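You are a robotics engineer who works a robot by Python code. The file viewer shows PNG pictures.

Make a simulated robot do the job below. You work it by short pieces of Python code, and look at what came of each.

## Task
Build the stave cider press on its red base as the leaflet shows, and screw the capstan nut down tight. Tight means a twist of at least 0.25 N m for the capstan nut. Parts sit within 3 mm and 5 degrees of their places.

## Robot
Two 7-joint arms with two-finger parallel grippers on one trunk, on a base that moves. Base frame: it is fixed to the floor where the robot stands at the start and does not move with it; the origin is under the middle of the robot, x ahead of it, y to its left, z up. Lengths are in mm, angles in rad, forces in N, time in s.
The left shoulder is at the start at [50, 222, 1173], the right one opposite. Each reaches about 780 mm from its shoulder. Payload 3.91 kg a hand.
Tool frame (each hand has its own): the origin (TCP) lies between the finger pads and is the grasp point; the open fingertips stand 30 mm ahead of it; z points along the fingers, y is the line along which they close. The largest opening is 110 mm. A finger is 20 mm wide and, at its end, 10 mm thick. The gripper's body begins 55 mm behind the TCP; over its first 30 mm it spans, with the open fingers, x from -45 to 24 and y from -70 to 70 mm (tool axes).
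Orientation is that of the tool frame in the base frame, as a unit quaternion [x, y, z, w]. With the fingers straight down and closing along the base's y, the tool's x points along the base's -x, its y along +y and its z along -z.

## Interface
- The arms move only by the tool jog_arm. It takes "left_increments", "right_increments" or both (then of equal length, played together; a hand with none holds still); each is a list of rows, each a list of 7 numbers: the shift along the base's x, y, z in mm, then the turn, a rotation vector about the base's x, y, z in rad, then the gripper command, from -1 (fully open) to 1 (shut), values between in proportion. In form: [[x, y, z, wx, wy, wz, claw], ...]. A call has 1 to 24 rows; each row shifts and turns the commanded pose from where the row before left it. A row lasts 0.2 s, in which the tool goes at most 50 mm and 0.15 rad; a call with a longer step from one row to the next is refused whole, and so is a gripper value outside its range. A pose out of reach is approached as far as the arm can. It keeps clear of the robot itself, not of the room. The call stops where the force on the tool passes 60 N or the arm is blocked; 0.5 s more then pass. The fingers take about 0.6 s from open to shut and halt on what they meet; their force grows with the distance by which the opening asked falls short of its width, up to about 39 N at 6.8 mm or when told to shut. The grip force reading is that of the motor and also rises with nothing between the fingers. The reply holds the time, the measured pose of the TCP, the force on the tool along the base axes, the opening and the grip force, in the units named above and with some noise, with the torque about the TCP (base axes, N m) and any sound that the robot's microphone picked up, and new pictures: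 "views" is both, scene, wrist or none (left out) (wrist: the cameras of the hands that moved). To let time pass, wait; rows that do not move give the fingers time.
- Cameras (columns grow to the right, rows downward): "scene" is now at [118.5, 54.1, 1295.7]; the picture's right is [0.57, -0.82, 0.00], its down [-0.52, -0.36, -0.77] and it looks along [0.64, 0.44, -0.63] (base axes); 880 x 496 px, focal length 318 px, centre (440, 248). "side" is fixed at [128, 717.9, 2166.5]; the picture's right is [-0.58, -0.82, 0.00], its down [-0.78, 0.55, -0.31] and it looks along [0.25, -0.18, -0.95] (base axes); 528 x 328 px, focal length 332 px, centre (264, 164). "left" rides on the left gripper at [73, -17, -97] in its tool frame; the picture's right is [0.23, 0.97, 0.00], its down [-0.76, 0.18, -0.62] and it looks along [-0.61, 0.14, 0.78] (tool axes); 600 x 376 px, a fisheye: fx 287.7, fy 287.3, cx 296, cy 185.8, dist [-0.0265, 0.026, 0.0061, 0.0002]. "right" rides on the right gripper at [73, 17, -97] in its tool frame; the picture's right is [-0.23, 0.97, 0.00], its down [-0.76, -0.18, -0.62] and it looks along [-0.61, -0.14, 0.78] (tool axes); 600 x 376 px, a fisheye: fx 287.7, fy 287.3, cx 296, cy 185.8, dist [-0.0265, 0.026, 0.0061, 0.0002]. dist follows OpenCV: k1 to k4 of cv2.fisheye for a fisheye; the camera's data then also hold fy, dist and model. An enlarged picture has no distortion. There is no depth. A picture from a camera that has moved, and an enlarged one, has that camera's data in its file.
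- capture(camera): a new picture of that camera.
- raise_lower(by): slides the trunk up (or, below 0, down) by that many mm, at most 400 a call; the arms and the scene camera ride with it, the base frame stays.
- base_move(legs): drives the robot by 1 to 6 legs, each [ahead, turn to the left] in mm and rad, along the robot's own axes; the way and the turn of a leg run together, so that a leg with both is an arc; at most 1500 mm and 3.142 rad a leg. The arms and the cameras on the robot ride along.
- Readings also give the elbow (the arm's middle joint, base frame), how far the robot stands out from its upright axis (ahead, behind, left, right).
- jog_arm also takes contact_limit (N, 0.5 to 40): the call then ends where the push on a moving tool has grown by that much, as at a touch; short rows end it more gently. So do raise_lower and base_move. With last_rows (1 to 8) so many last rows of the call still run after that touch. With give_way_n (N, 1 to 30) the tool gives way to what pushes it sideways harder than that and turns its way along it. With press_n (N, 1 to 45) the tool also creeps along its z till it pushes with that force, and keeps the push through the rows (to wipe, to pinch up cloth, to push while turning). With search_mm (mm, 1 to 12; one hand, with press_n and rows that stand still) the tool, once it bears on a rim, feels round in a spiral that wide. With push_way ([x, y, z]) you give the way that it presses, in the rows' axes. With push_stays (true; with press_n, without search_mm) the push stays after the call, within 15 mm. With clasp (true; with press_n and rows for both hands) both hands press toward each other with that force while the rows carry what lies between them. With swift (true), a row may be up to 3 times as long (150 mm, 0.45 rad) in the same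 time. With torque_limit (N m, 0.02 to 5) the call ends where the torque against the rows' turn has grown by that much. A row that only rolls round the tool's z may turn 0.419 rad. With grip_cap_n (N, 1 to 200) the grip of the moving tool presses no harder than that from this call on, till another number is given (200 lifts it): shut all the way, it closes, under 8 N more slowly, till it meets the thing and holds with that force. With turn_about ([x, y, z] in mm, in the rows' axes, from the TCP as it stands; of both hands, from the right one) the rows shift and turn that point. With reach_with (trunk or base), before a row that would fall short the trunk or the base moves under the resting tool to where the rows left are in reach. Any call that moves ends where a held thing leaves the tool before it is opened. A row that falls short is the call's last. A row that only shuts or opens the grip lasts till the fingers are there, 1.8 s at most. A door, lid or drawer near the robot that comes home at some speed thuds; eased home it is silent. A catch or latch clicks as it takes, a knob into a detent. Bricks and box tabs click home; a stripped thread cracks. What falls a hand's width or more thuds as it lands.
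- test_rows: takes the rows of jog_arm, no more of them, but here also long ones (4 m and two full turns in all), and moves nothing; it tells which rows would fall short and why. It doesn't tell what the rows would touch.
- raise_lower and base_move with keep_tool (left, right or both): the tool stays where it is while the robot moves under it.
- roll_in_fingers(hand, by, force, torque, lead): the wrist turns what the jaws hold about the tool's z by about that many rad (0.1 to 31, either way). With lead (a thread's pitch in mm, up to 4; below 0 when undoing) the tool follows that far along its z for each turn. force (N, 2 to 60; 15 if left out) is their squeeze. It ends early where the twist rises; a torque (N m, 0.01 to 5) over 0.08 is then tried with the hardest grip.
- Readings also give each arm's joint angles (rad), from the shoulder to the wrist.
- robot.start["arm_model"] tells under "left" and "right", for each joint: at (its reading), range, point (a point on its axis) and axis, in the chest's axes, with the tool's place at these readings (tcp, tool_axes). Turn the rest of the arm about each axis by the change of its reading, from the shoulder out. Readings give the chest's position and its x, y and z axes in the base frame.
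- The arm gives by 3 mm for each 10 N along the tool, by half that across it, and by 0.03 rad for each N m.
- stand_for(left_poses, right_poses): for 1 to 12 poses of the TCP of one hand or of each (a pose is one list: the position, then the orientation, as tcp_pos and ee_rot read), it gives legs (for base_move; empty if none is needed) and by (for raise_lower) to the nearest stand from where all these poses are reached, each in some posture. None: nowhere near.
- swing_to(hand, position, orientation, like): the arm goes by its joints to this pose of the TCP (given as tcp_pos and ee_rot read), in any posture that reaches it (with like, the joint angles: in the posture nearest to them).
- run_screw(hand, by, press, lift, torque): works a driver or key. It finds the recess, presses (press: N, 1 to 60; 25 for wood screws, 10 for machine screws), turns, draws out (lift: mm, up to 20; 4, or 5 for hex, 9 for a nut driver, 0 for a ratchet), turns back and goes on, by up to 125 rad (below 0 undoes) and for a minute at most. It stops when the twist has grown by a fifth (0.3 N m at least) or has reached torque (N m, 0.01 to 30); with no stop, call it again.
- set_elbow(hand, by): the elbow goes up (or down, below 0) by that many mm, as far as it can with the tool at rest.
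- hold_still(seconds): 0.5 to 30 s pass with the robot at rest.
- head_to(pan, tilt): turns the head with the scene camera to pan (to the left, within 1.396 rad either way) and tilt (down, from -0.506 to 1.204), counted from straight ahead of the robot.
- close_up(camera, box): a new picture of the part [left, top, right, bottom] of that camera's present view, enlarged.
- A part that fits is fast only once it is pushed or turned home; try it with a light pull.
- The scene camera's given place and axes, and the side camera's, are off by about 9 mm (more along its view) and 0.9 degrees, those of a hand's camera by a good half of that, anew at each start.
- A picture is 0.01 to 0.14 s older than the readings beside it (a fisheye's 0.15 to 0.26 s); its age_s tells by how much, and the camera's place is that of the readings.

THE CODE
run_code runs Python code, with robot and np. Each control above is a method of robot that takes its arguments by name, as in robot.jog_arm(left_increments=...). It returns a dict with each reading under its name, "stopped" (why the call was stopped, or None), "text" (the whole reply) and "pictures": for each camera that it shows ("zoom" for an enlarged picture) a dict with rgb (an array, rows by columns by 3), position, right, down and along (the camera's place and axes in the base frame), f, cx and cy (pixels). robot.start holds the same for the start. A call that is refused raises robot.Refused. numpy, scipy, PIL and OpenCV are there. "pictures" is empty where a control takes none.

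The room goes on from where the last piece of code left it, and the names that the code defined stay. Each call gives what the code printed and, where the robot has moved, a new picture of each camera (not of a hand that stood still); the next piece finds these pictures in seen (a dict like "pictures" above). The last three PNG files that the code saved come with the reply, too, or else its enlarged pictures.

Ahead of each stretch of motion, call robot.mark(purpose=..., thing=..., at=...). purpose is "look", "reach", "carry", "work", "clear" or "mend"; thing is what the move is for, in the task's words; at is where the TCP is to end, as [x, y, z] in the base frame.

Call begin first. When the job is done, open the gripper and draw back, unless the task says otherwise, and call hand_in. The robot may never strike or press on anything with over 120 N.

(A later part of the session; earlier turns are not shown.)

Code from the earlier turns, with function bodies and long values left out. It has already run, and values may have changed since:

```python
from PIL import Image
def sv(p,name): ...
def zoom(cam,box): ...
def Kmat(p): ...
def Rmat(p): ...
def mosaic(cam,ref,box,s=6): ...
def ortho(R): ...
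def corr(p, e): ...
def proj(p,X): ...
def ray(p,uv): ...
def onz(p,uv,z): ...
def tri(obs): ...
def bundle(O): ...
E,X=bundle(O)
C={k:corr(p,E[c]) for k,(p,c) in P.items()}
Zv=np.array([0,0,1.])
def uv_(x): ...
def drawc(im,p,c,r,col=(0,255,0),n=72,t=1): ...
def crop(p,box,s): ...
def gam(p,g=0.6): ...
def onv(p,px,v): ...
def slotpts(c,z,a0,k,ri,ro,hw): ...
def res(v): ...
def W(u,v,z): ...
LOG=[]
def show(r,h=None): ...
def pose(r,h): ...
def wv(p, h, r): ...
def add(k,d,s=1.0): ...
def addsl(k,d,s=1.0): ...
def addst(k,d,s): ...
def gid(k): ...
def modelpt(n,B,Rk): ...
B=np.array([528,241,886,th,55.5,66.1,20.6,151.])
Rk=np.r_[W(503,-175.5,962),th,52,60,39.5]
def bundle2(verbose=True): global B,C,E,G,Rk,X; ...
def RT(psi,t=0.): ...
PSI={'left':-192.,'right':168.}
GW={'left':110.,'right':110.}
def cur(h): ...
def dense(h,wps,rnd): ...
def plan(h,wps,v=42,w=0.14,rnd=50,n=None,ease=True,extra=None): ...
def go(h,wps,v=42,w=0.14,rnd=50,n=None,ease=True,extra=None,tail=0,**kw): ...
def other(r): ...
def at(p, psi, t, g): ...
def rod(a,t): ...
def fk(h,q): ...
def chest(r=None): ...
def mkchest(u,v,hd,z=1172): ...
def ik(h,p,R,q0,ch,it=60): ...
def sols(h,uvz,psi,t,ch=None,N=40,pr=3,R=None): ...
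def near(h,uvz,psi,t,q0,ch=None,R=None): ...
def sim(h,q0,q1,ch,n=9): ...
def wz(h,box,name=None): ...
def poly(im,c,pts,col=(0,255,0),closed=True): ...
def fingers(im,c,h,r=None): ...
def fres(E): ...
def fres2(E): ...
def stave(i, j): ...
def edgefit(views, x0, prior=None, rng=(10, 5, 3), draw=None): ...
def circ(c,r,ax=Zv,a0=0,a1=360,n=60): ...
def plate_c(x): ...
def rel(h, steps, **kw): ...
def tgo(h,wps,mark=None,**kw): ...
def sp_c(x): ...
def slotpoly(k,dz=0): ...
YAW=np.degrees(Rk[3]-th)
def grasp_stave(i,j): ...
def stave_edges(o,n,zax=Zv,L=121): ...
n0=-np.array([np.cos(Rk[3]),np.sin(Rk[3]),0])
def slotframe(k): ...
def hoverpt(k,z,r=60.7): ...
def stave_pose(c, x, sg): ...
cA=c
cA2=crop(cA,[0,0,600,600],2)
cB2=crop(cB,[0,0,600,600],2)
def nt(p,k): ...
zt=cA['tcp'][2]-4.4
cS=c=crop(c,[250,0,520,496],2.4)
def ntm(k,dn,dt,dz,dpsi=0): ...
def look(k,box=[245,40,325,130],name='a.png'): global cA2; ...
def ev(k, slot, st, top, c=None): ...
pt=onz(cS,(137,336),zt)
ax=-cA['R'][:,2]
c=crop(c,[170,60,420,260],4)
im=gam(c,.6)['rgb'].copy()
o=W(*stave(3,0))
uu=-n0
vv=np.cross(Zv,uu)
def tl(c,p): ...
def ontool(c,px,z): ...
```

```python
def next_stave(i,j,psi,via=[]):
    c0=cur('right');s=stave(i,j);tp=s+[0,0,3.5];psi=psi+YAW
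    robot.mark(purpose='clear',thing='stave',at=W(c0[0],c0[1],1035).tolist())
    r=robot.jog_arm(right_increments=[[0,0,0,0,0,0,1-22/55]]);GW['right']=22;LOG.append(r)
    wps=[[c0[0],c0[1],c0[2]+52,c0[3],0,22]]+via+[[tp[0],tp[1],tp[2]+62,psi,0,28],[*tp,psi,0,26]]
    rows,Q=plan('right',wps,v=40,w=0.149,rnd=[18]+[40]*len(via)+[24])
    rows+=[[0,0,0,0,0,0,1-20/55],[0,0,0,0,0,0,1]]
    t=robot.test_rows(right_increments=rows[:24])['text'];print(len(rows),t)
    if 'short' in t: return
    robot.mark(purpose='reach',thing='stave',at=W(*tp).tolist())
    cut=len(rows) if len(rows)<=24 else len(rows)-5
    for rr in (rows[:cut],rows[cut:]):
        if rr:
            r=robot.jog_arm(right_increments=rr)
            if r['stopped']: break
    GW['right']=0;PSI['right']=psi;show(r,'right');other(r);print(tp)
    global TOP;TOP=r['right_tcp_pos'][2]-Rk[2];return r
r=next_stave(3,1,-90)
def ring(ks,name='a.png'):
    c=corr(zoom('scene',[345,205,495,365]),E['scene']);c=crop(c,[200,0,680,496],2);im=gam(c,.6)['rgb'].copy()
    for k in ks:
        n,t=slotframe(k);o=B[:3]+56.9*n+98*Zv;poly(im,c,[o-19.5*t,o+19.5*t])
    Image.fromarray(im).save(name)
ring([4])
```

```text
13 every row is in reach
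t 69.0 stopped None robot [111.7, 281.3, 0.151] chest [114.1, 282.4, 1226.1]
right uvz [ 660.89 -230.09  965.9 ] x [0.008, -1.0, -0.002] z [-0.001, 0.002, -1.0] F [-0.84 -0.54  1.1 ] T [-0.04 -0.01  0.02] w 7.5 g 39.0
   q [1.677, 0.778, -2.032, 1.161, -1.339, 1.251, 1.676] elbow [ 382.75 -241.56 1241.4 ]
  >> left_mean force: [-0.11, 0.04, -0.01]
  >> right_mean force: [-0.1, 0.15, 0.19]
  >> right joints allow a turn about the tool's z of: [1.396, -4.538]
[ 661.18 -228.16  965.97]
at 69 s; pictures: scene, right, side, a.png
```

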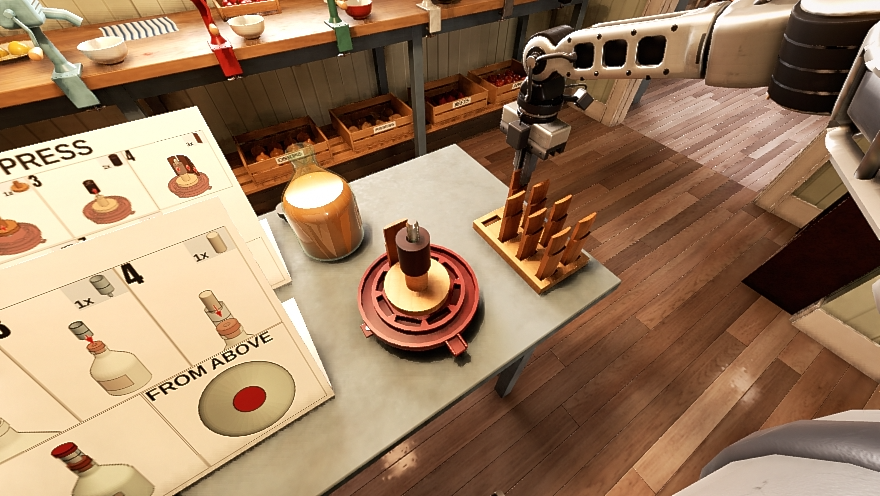

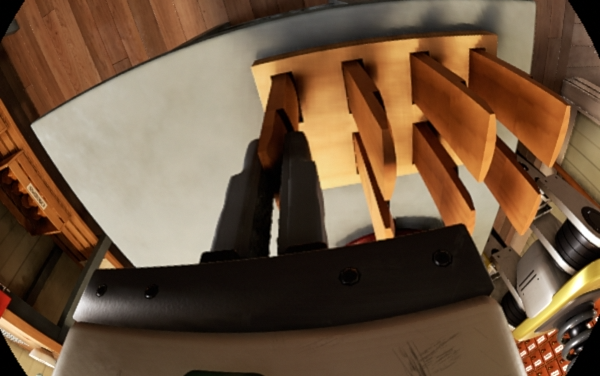

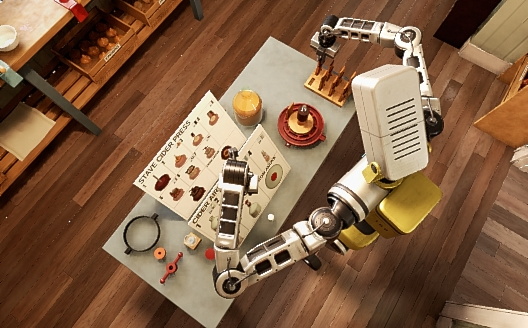

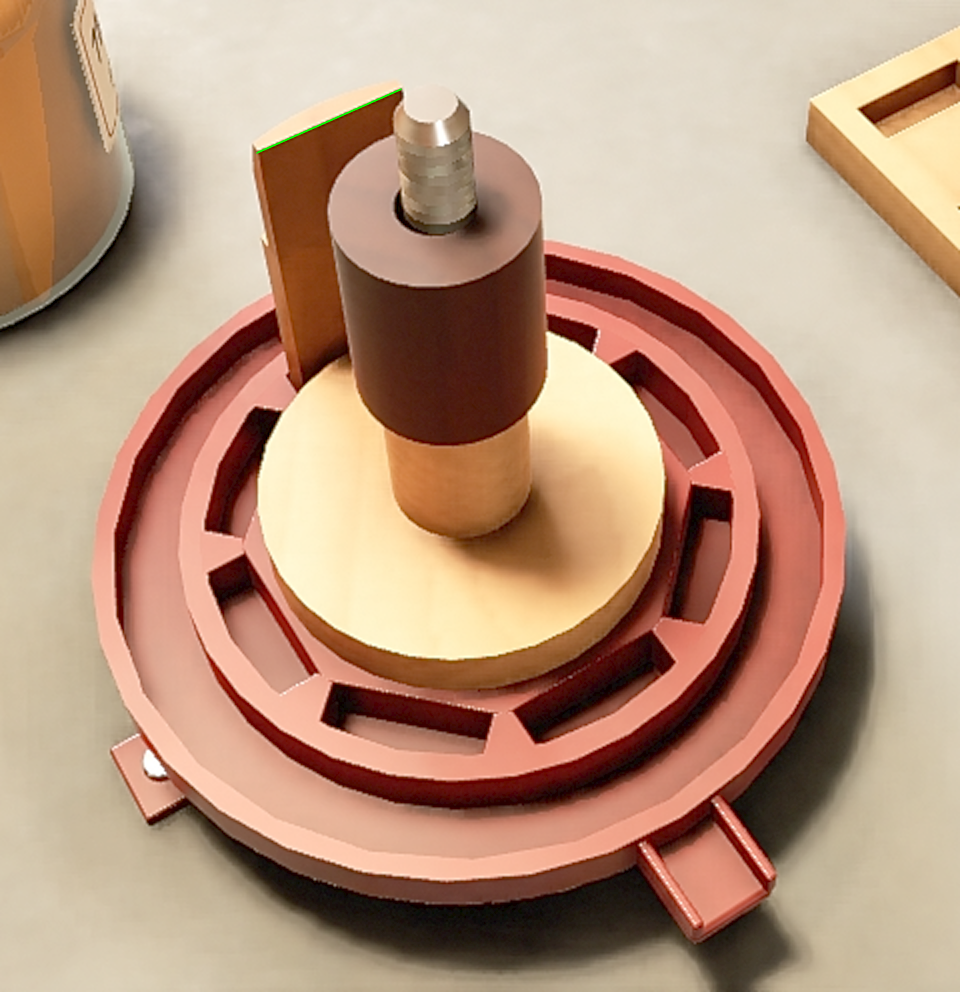

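```python
def carry(i,j,k,dpsi,via=[],lift=66,out=26):
    c0=cur('right');s=stave(i,j);xo=(W(*s)-W(*c0[:3]))@RT(c0[3]).as_matrix()[:,0];ps=PSI['right']+dpsi
    xd=uv_(RT(ps).as_matrix()[:,0]);zh=B[2]+5+114+TOP;hp=hoverpt(k,zh,60.3)-(xo+.7)*xd;ho=hoverpt(k,zh+24,60.3+out)-(xo+.7)*xd
    wps=[[c0[0],c0[1],c0[2]+lift,c0[3],0,0]]+via+([[*ho,ps,0,0]] if out else [])+[[hp[0],hp[1],zh+20 if out else via[-1][2],ps,0,0],[*hp,ps,0,0]]
    print('x offset',xo,'hover',hp)
    r=tgo('right',wps,('carry','stave'),v=42,w=0.149,rnd=[30]+[50]*len(via)+([30] if out else [])+[10],tail=1)
    if r: look(k)
carry(3,1,3,135)
```

```text
x offset -1.924829783664658 hover [ 628.14    4.81 1007.79]
20 every row is in reach
21 rows
t 73.4 stopped None robot [111.7, 281.3, 0.151] chest [114.4, 283.4, 1226.3]
right uvz [ 626.51    7.19 1006.1 ] x [0.695, 0.719, -0.001] z [-0.002, 0.002, -1.0] F [-0.71 -0.48  0.  ] T [-0.   -0.01 -0.01] w 7.5 g 39.1
   q [1.726, 0.56, -1.878, 1.686, -1.461, 1.333, 0.079] elbow [ 434.17 -199.01 1263.3 ]
  >> right joints allow a turn about the tool's z of: [2.967, -2.967]
tcp nt [ 57.47   1.78 120.74] cam given-derived [0.11 0.04 0.33]
at 73 s; pictures: scene, right, side, a.png
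```

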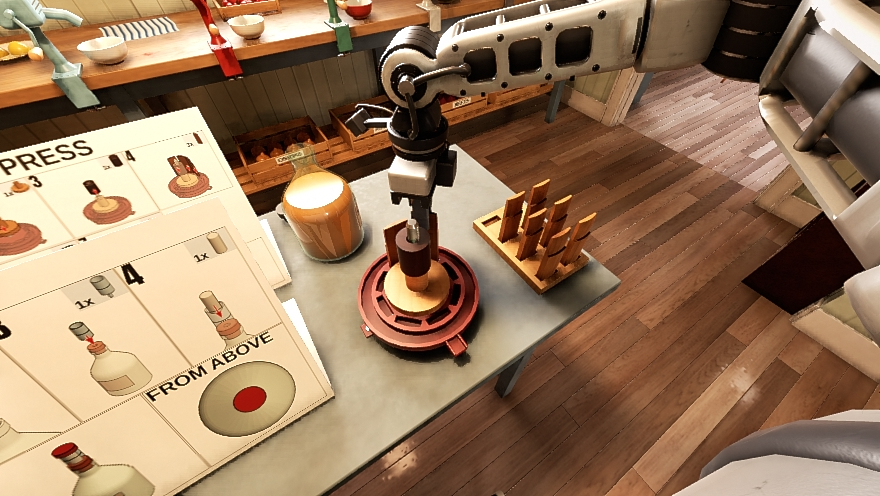

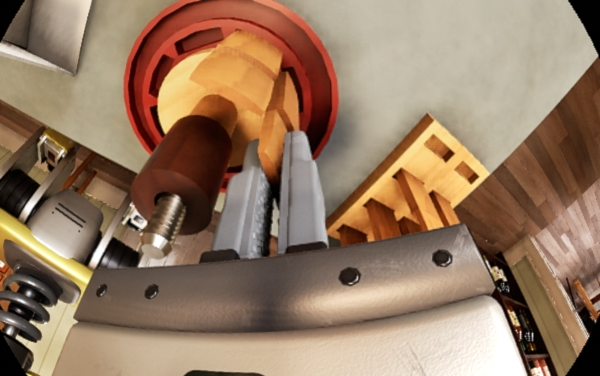

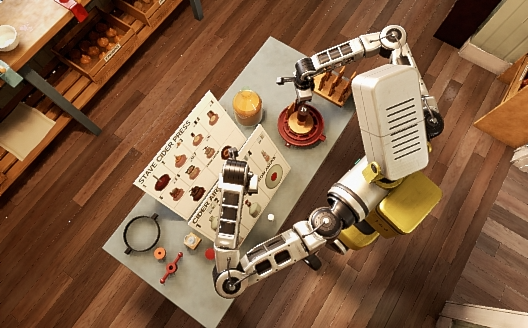

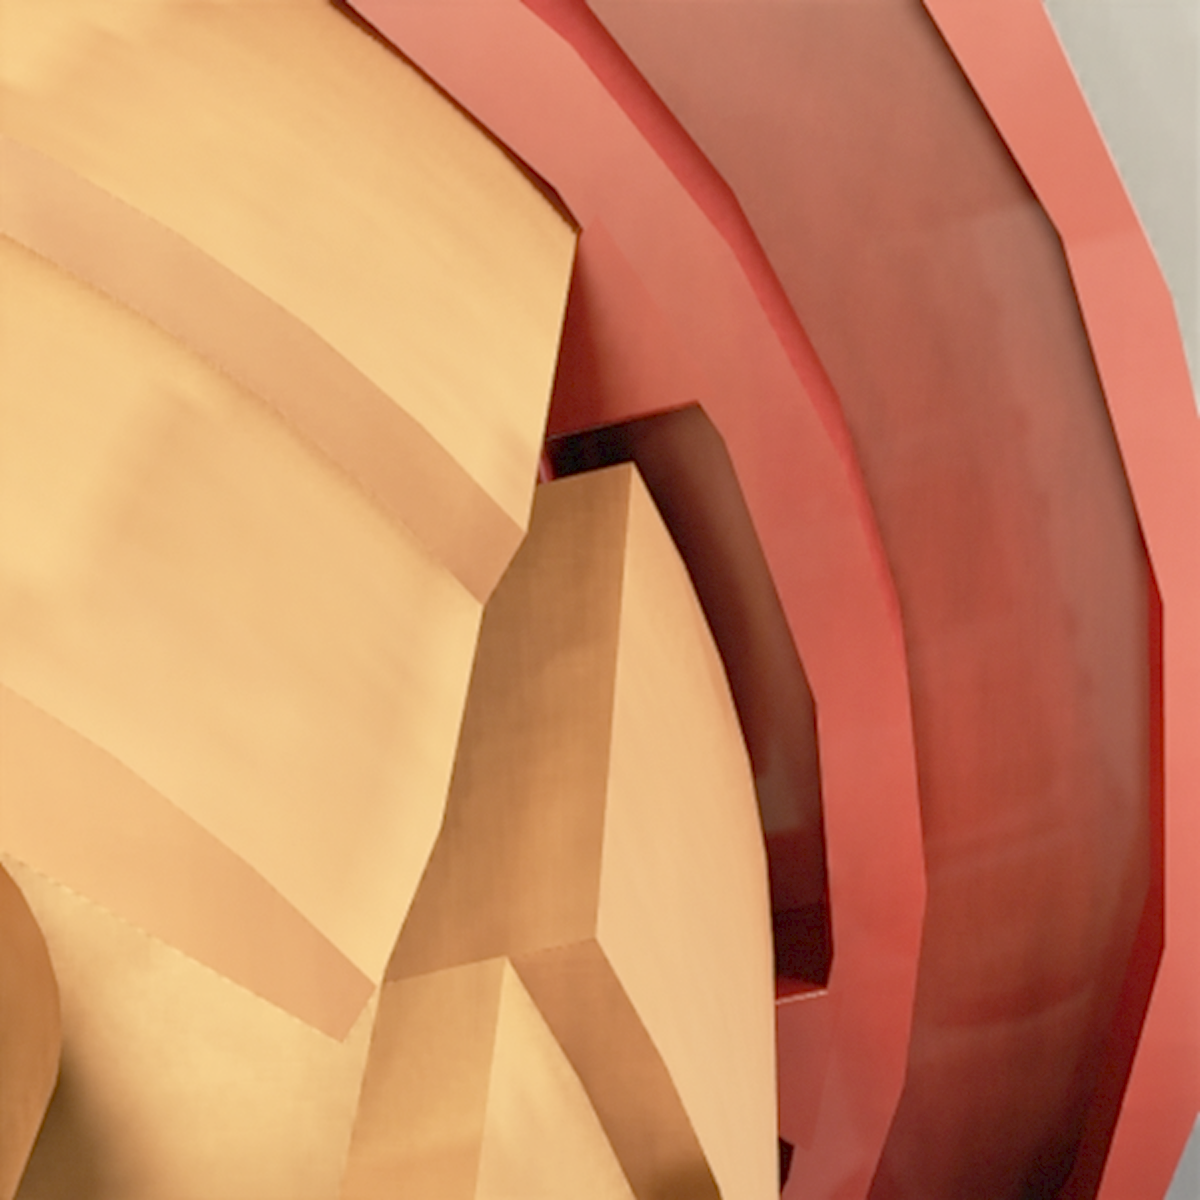

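```python
def ev2(k,slot,st,outer,far=None,c=None):
    # one near corner of slot and of the stave's foot (outer or inner side); far: far corner of the slot on the same side
    c=c or cA2;hgt=c['tcp'][2]-TOP-110-B[2];s=nt(onz(c,slot,B[2]),k);t=nt(onz(c,st,B[2]+hgt),k);sg=np.sign(s[1])
    dn=s[0]-t[0]+(-.3 if outer else .3);dt=s[1]-sg*.55-t[1]
    n,_=slotframe(k);yaw=np.degrees(np.arcsin(np.cross(c['R'][:,1]*np.sign(c['R'][:,1]@n),n)[2]))
    print('slot',s[:2],'stave',t[:2],'far',None if far is None else nt(onz(c,far,B[2]),k)[:2],'foot %.1f dn %.2f dt %.2f yaw %.2f'%(hgt-4,dn,dt,yaw));return dn,dt,hgt-4,yaw
def insert(k,e):
    dn,dt,h,yaw=e
    robot.mark(purpose='carry',thing='stave',at=W(*hoverpt(k,B[2]+98+TOP)).tolist())
    r=rel('right',[ntm(k,dn,dt,-max(h-2.5,0),yaw),[0,0,-2.5],[0,0,-3],[0,0,-5],[0,0,-5],[0,0,-3],[0,0,-2],[0,0,-2],[0,0,-1.5]],contact_limit=5)
    print('depth %.1f'%(B[2]+114+TOP-r['right_tcp_pos'][2]));look(k);return B[2]+114+TOP-r['right_tcp_pos'][2]
e=ev2(3,(698,401),(632,461),True,(826,990))
insert(3,e)
```

```text
slot [66.66 21.15] stave [62.41 20.48] far [ 66.73 -19.49] foot 3.3 dn 3.95 dt 0.11 yaw -0.28
t 75.8 stopped stopped in row 9 (right hand): the force on the tool changed by as much as was asked; the commanded pose now lies on the row's line, as far along as the tool got robot [111.7, 281.3, 0.151] chest [114.0, 283.4, 1225.8]
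right uvz [629.79   4.25 987.1 ] x [0.697, 0.717, -0.003] z [-0.009, 0.004, -1.0] F [-2.81  0.2   0.1 ] T [0.09 0.17 0.03] w 7.5 g 38.7
   q [1.707, 0.545, -1.916, 1.651, -1.466, 1.29, 0.058] elbow [ 436.08 -192.78 1255.  ]
  >> right joints allow a turn about the tool's z of: [2.967, -2.967]
  >> stopped in row 9 (right hand): the force on the tool changed by as much as was asked; the commanded pose now lies on the row's line, as far along as the tool got
depth 15.7
tcp nt [ 61.87   1.98 101.74] cam given-derived [ 0.07  0.01 -1.22]
at 76 s; pictures: scene, right, side, a.png
```

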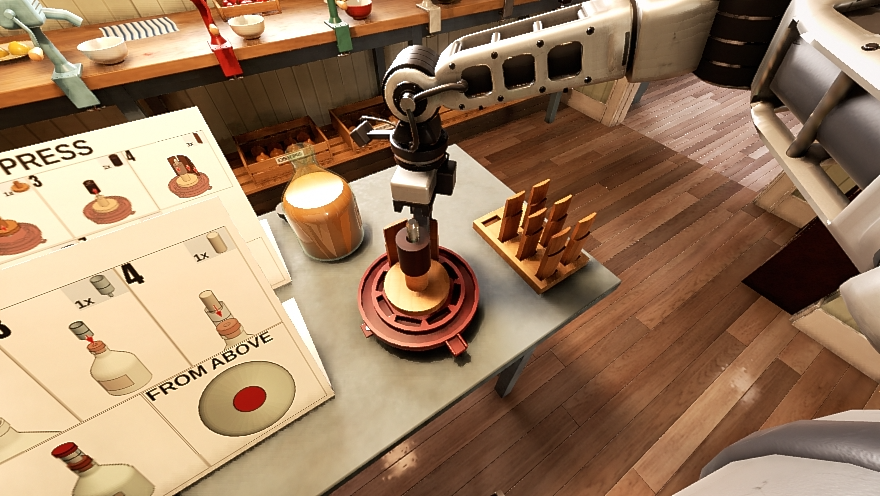

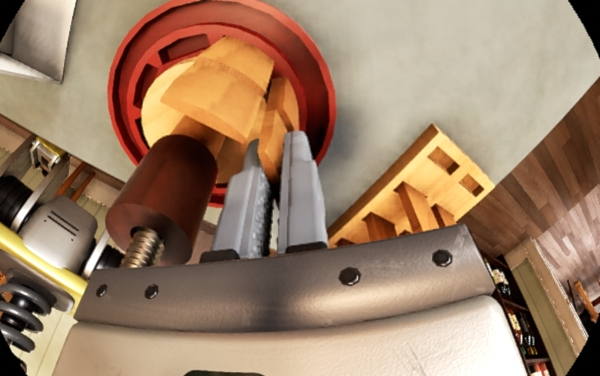

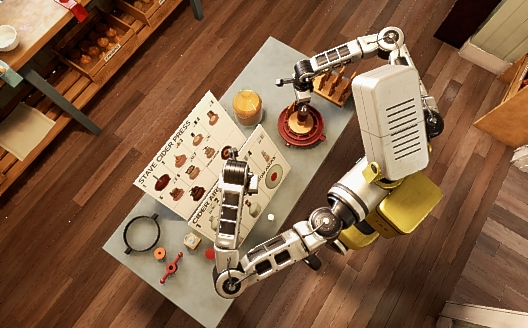

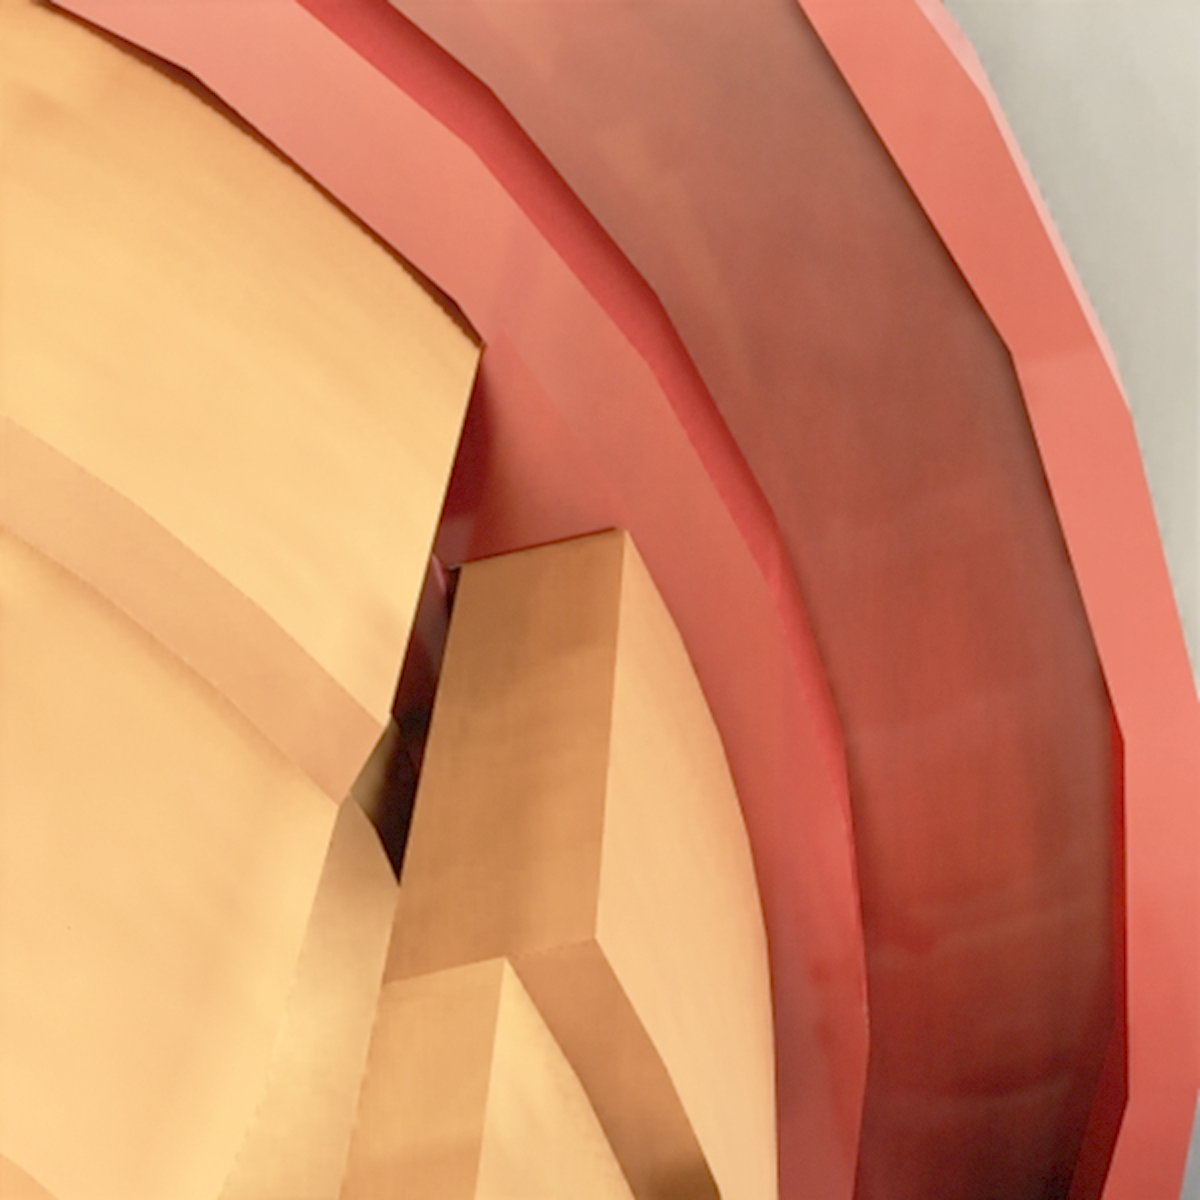

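```python
CMD={'right':W(630.4,3.7,987.0),'left':W(570,470.5,1169.3)}
if '_jog' not in globals(): _jog=robot.jog_arm
def jog(**kw):
    r=_jog(**kw)
    for h in CMD:
        rows=kw.get(h+'_increments')
        if rows:
            m=np.array(r[h+'_tcp_pos']);CMD[h]=CMD[h]+np.sum(np.array(rows)[:,:3],0)
            if r['stopped']: CMD[h][2]=m[2]
            e=m-CMD[h];print('   follow error',uv_(e))
            CMD[h]=m.copy() if np.linalg.norm(e)>5 else CMD[h]+.2*e
    return r
class RW:
    def __init__(s,r): s._r=r
    def __getattr__(s,n): return jog if n=='jog_arm' else getattr(s._r,n)
import inspect
def rel(h,steps,**kw):
    rows=[]
    for s in steps:
        s=list(s)+[0,None][len(s)-3:]
        if s[4] is not None: GW[h]=s[4]
        rows.append([*map(float,W(*s[:3])),0,0,float(np.radians(s[3])),float(np.clip(1-GW[h]/55,-1,1))]);PSI[h]+=s[3]
    r=jog(**{h+'_increments':rows},**kw);show(r,h);other(r);return r
def go(h,wps,v=42,w=0.14,rnd=50,n=None,ease=True,extra=None,tail=0,**kw):
    rows,Q=plan(h,wps,v,w,rnd,n,ease,extra); rows+=[[0,0,0,0,0,0,rows[-1][6]]]*tail
    cuts=[0,len(rows)] if len(rows)<=24 else [0,min(24,len(rows)-4),len(rows)]
    for i,j in zip(cuts,cuts[1:]):
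        r=jog(**{h+'_increments':rows[i:j]},**kw); PSI[h]=Q[min(j,len(Q)-1),3];GW[h]=Q[min(j,len(Q)-1),5]
        if r['stopped']: break
    show(r,h);other(r);return r
def meas(h):
    t,R=pose(LOG[-1],h);m=R.as_matrix();y=uv_(m[:,1]);psi=np.degrees(np.arctan2(y[1],y[0]))+90
    psi+=360*np.round((PSI[h]-psi)/360);return np.r_[uv_(t),psi,np.degrees(np.arctan2(m[2,0],-m[2,2])),GW[h]]
def cur(h):
    c=meas(h);c[:3]=uv_(CMD[h]);return c
def next_stave(i,j,psi,via=[]):
    global TOP
    s=stave(i,j);tp=s+[0,0,3.5];psi=psi+YAW;c0=cur('right')
    robot.mark(purpose='clear',thing='stave',at=W(c0[0],c0[1],1035).tolist())
    r=jog(right_increments=[[0,0,0,0,0,0,1-22/55]]);GW['right']=22;LOG.append(r);c0=cur('right')
    wps=[[c0[0],c0[1],c0[2]+54,c0[3],0,22]]+via+[[tp[0],tp[1],tp[2]+62,psi,0,28],[*tp,psi,0,26]]
    rows,Q=plan('right',wps,v=40,w=0.149,rnd=[18]+[40]*len(via)+[24])
    rows+=[[0,0,0,0,0,0,1-20/55],[0,0,0,0,0,0,1]]
    t=robot.test_rows(right_increments=rows[:24])['text'];print(len(rows),t)
    if 'short' in t: return
    robot.mark(purpose='reach',thing='stave',at=W(*tp).tolist())
    cut=len(rows) if len(rows)<=24 else len(rows)-5
    for rr in (rows[:cut],rows[cut:]):
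        if rr:
            r=jog(right_increments=rr)
            if r['stopped']: break
    GW['right']=0;PSI['right']=psi;show(r,'right');other(r);print(tp)
    TOP=r['right_tcp_pos'][2]-Rk[2];return (not r['stopped']) and 6.5<r['right_gripper_width']<9
def carry(i,j,k,dpsi,via=[],lift=66,out=26,zo=24):
    c0=cur('right');m=meas('right');s=stave(i,j);xo=(W(*s)-W(*m[:3]))@RT(c0[3]).as_matrix()[:,0];ps=PSI['right']+dpsi
    xd=uv_(RT(ps).as_matrix()[:,0]);zh=B[2]+6+114+TOP;hp=hoverpt(k,zh,60.6)-(xo+.5)*xd;ho=hoverpt(k,zh+zo,60.6+out)-(xo+.5)*xd
    wps=[[c0[0],c0[1],c0[2]+lift,c0[3],0,0]]+via+[[*ho,ps,0,0],[hp[0],hp[1],zh+20,ps,0,0],[*hp,ps,0,0]]
    print('x offset',xo,'hover',hp)
    r=tgo('right',wps,('carry','stave'),v=42,w=0.149,rnd=[30]+[50]*len(via)+[25,10],tail=1)
    if r: look(k);print('cmd-meas nt',nt(CMD['right'],k)-nt(cA2['tcp'],k))
if next_stave(2,0,90): carry(2,0,5,-135,via=[[665,20,1125,-15,0,0]],lift=150,out=10,zo=114)
```

```text
follow error [ 1.12 -0.53  0.1 ]
12 every row is in reach
   follow error [-0.17  1.89 -2.67]
t 79.8 stopped None robot [111.7, 281.3, 0.151] chest [114.2, 283.4, 1226.4]
right uvz [ 608.49 -166.76  963.3 ] x [-0.014, 1.0, 0.005] z [-0.003, 0.005, -1.0] F [-0.61 -0.2  -0.5 ] T [-0.02  0.02  0.  ] w 7.5 g 39.8
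   q [1.642, 0.925, -1.913, 1.583, -1.524, 1.288, -1.155] elbow [ 350.39 -264.35 1234.6 ]
  >> left_mean force: [0.16, -0.22, 0.0]
  >> right_mean force: [0.01, 0.22, -0.57]
  >> right joints allow a turn about the tool's z of: [4.189, -1.745]
[ 608.66 -168.65  965.97]
x offset -1.895108775907462 hover [ 627.65   88.45 1006.19]
23 every row is in reach
   follow error [0.39 0.3  2.21]
t 84.8 stopped None robot [111.7, 281.3, 0.151] chest [114.2, 283.4, 1226.4]
right uvz [ 628.04   88.74 1008.4 ] x [0.717, -0.697, -0.005] z [-0.001, 0.006, -1.0] F [ 0.01 -0.54 -1.1 ] T [-0.02  0.01  0.03] w 7.5 g 38.5
   q [1.864, 0.291, -2.046, 1.628, -1.286, 1.18, 1.772] elbow [ 465.24 -128.1  1303.8 ]
  >> right joints allow a turn about the tool's z of: [1.571, -4.712]
tcp nt [ 61.09  -1.47 123.04] cam given-derived [ 0.74 -1.65  0.21]
cmd-meas nt [-0.39  0.06 -1.77]
at 85 s; pictures: scene, right, side, a.png
```

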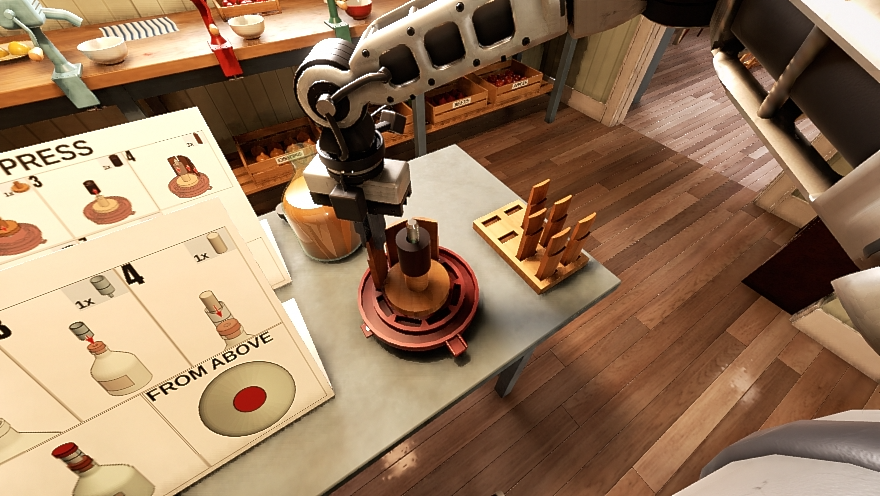

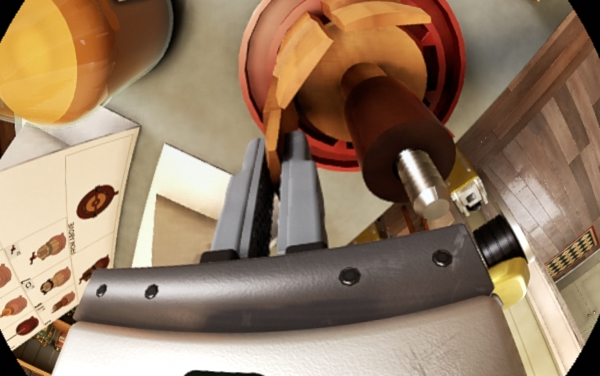

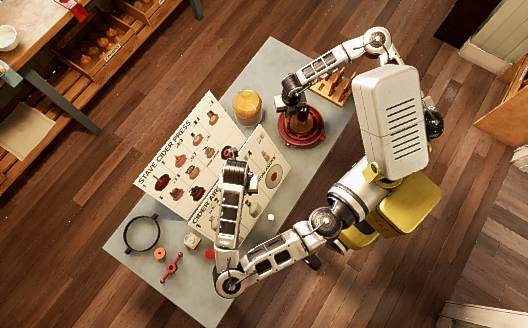

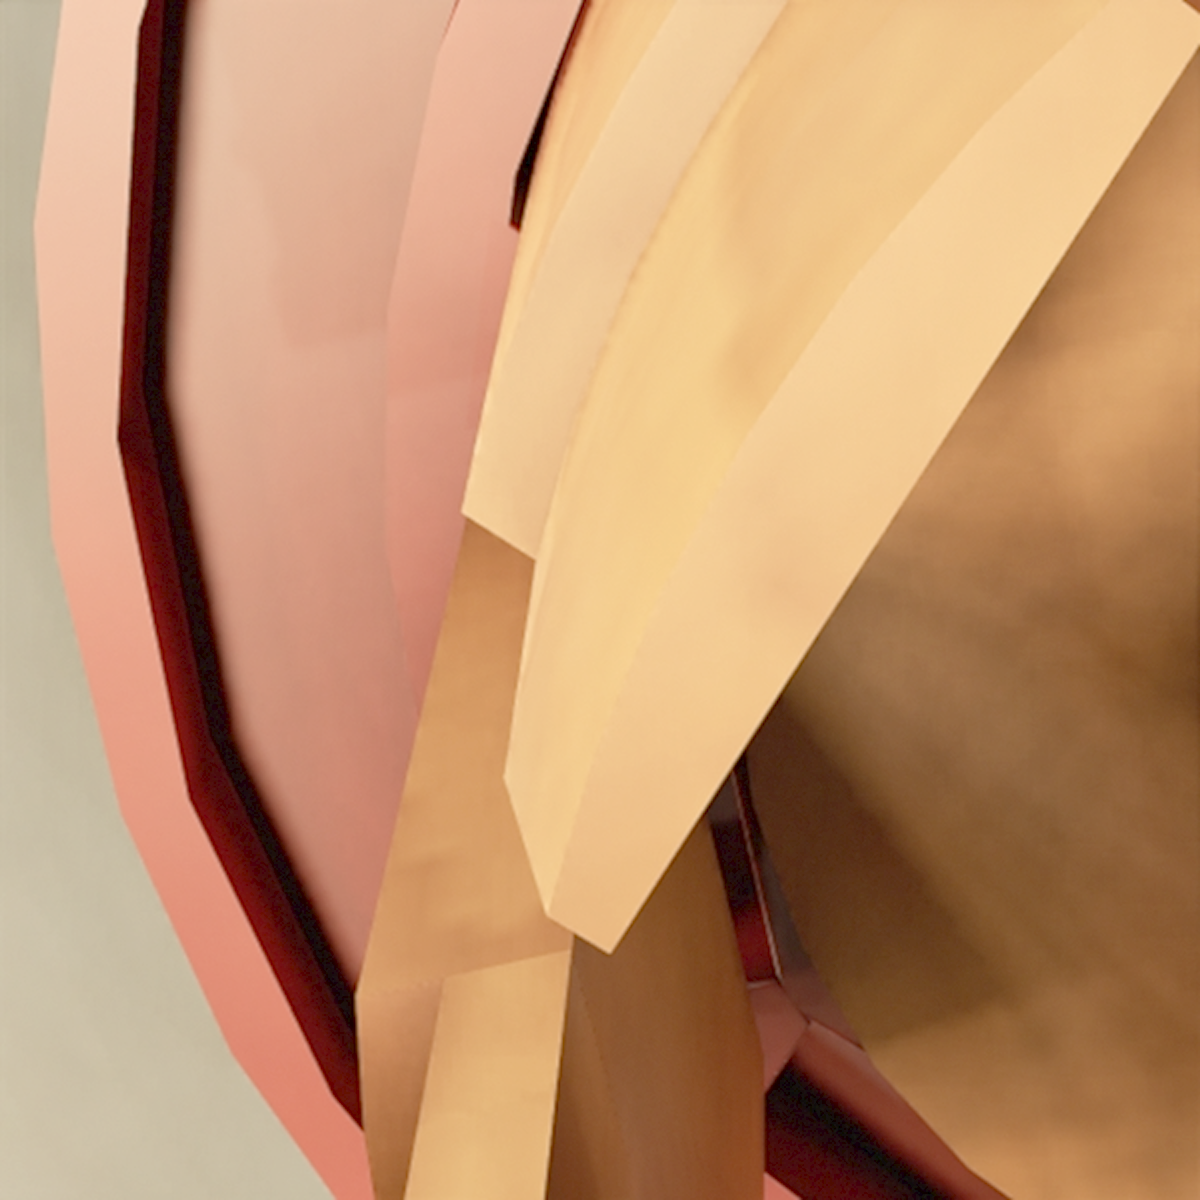

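```python
def blend(k,e):
    d=nt(CMD['right'],k)-nt(cA2['tcp'],k);return e[0]-.5*d[0],e[1]-.5*d[1],e[2]+d[2],e[3]
e=ev2(5,(778,979),(763,1050),False)
if abs(e[0])<4 and abs(e[1])<4: insert(5,blend(5,e))
```

```text
slot [55.16 19.81] stave [56.18 19.23] far None foot 8.2 dn -0.72 dt 0.03 yaw -0.18
   follow error [ 0.28 -0.73  0.  ]
t 87.0 stopped stopped in row 8 (right hand): the force on the tool changed by as much as was asked; the commanded pose now lies on the row's line, as far along as the tool got robot [111.7, 281.3, 0.151] chest [114.1, 283.4, 1226.3]
right uvz [627.64  87.4  986.9 ] x [0.71, -0.705, -0.003] z [0.002, 0.006, -1.0] F [0.76 0.04 1.1 ] T [-0.03 -0.1   0.04] w 7.5 g 39.0
   q [1.826, 0.283, -2.07, 1.625, -1.325, 1.141, 1.792] elbow [ 471.33 -126.97 1290.2 ]
  >> right joints allow a turn about the tool's z of: [1.222, -4.712]
  >> stopped in row 8 (right hand): the force on the tool changed by as much as was asked; the commanded pose now lies on the row's line, as far along as the tool got
depth 13.3
tcp nt [ 59.85  -2.13 101.54] cam given-derived [-0.01 -0.29 -1.54]
at 87 s; pictures: scene, right, side, a.png
```

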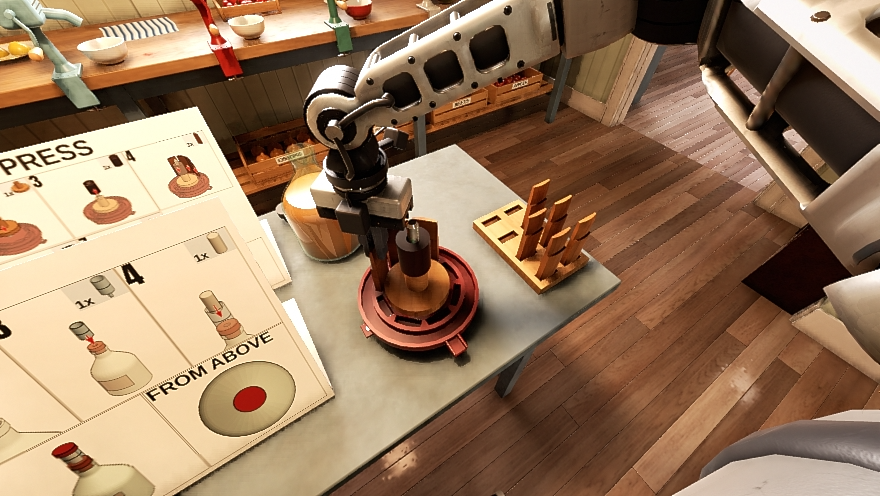

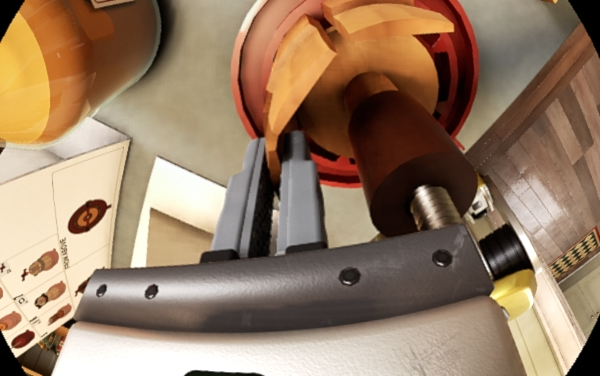

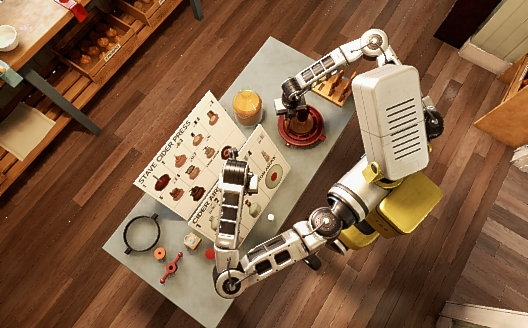

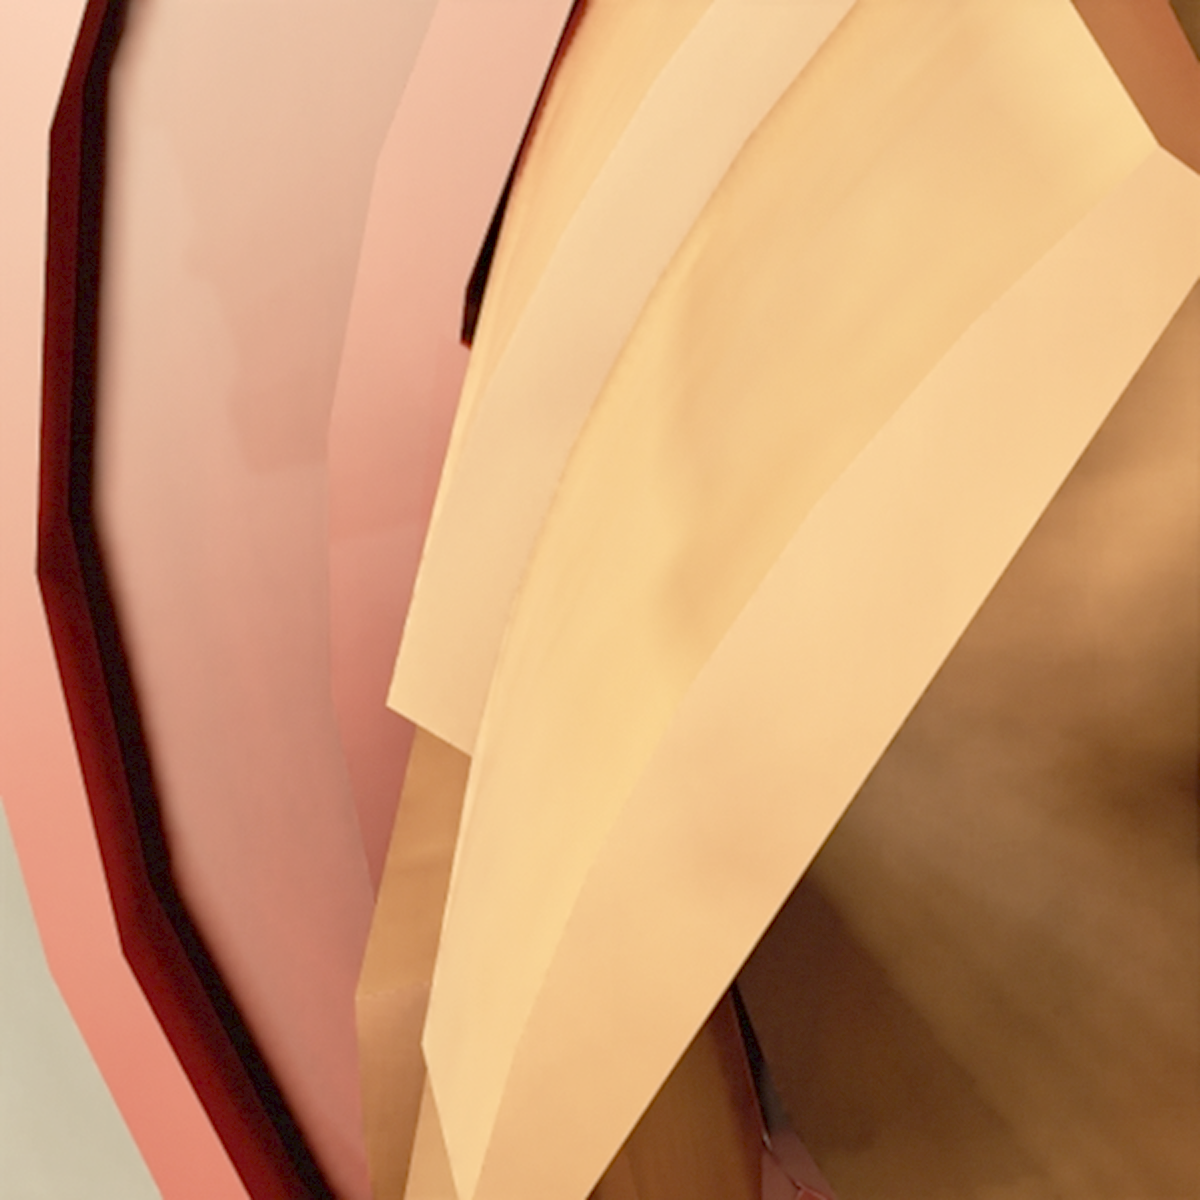

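```python
c=corr(zoom('scene',[320,175,467,290]),E['scene']);c=crop(c,[200,0,700,496],2.4);im=gam(c,.55)['rgb'].copy();t,R=pose(LOG[-1],'right')
poly(im,c,[t+R.apply([x,y,-55]) for x,y in [(-24,-60),(24,-60),(24,60),(-24,60)]],(0,255,255))
for k in (3,4,5):
    n,tt=slotframe(k);o=B[:3]+56.9*n+98*Zv;poly(im,c,[o-19.5*tt,o+19.5*tt])
Image.fromarray(im).save('a.png')
sv(gam(crop(wz('right',[230,100,480,280]),[0,0,600,600],2),.55),'b.png')
```

```text
at 87 s; pictures: a.png, b.png
```

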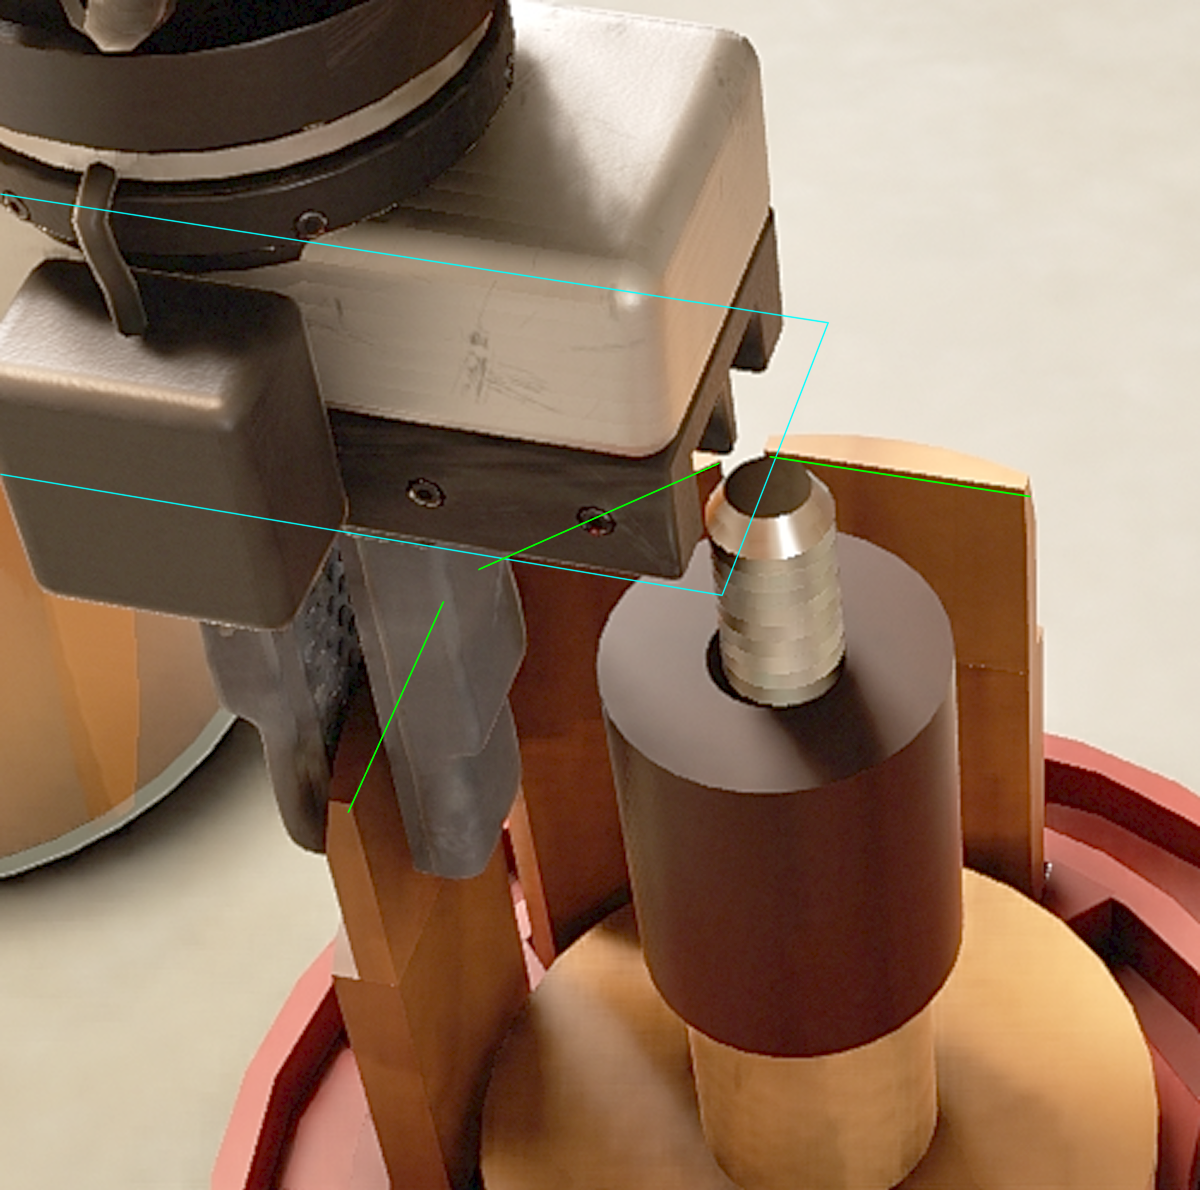

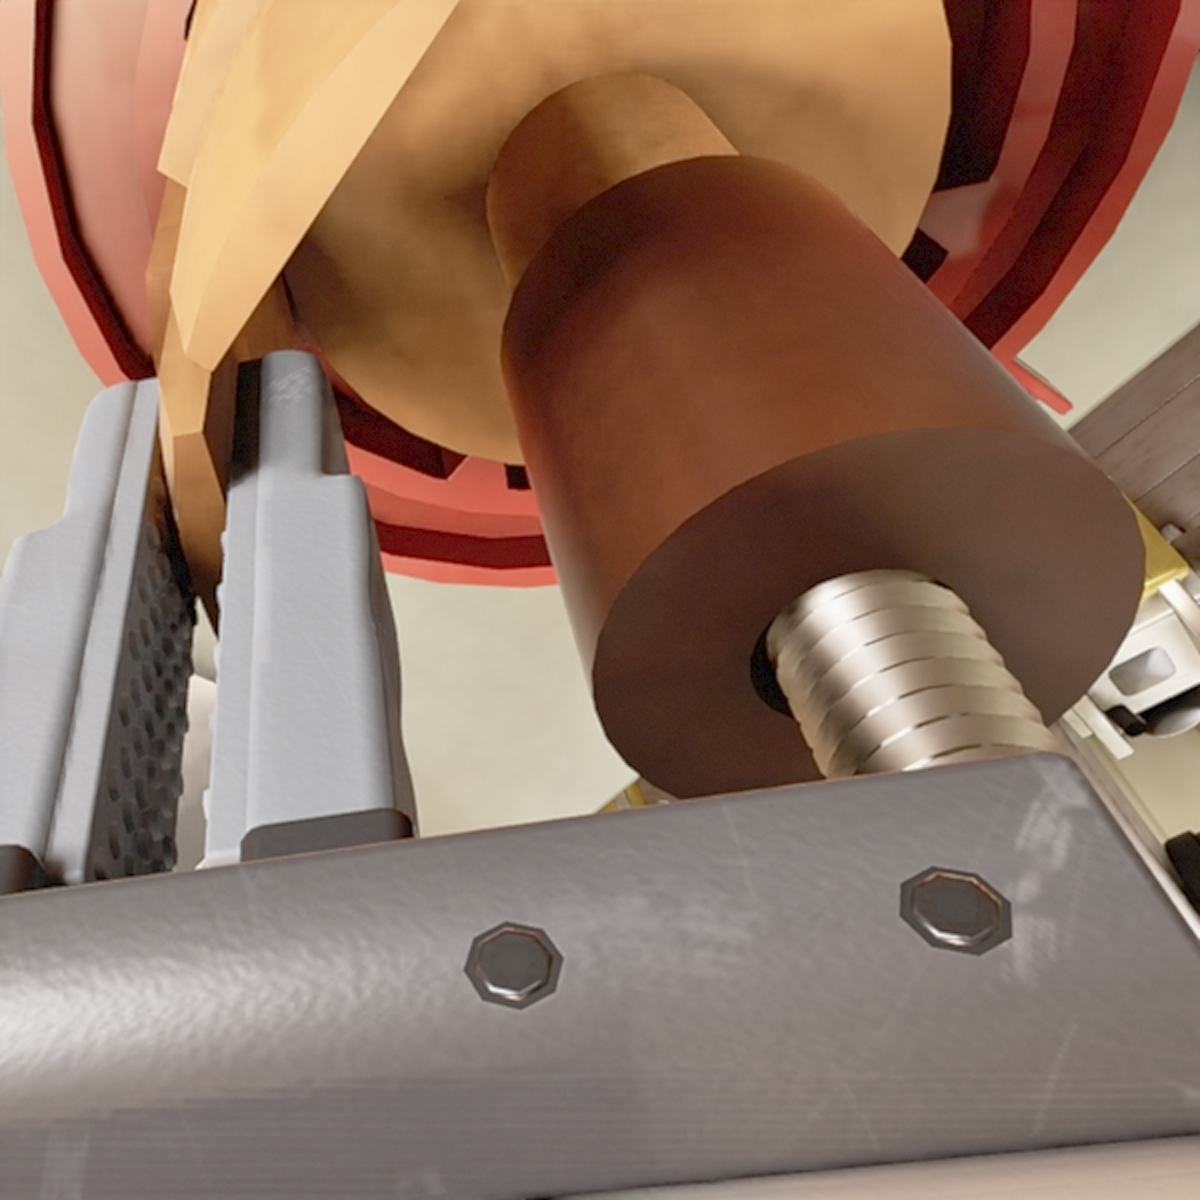

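```python
if next_stave(2,1,-90,via=[[660,50,1045,-60,0,24]]):
    ring([3,4,5],'b.png');carry(2,1,2,90)
```

```text
follow error [-0.28 -1.36 -1.9 ]
15 every row is in reach
   follow error [-2.07 -1.68 -2.77]
t 91.2 stopped None robot [111.8, 281.3, 0.151] chest [114.4, 283.7, 1227.2]
right uvz [ 607.18 -230.35  963.2 ] x [0.014, -1.0, -0.005] z [-0.006, 0.005, -1.0] F [ 1.17 -0.01  0.2 ] T [ 0.05 -0.16  0.01] w 7.9 g 39.2
   q [1.806, 0.935, -2.18, 1.443, -1.36, 1.183, 1.766] elbow [ 341.13 -268.25 1259.9 ]
  >> left_mean force: [-0.02, -0.04, -0.13]
  >> right_mean force: [0.77, 0.4, -0.09]
  >> right joints allow a turn about the tool's z of: [1.222, -4.712]
[ 609.25 -228.67  965.97]
x offset -1.6478384329632176 hover [ 585.97  -14.44 1006.09]
14 every row is in reach
   follow error [1.82 0.68 1.21]
t 94.4 stopped None robot [111.7, 281.3, 0.151] chest [114.3, 282.4, 1227.8]
right uvz [ 587.79  -13.75 1007.3 ] x [1.0, 0.007, 0.002] z [0.002, -0.0, -1.0] F [-0.06 -0.73 -0.5 ] T [ 0.03  0.02 -0.04] w 7.9 g 38.5
   q [1.857, 0.663, -2.035, 1.871, -1.435, 1.237, 0.913] elbow [ 407.31 -217.66 1289.9 ]
  >> right joints allow a turn about the tool's z of: [2.094, -3.84]
tcp nt [ 59.93   2.97 121.94] cam given-derived [-0.19 -0.51 -1.96]
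cmd-meas nt [ 0.53 -1.46 -0.97]
at 94 s; pictures: scene, right, side, b.png, a.png
```

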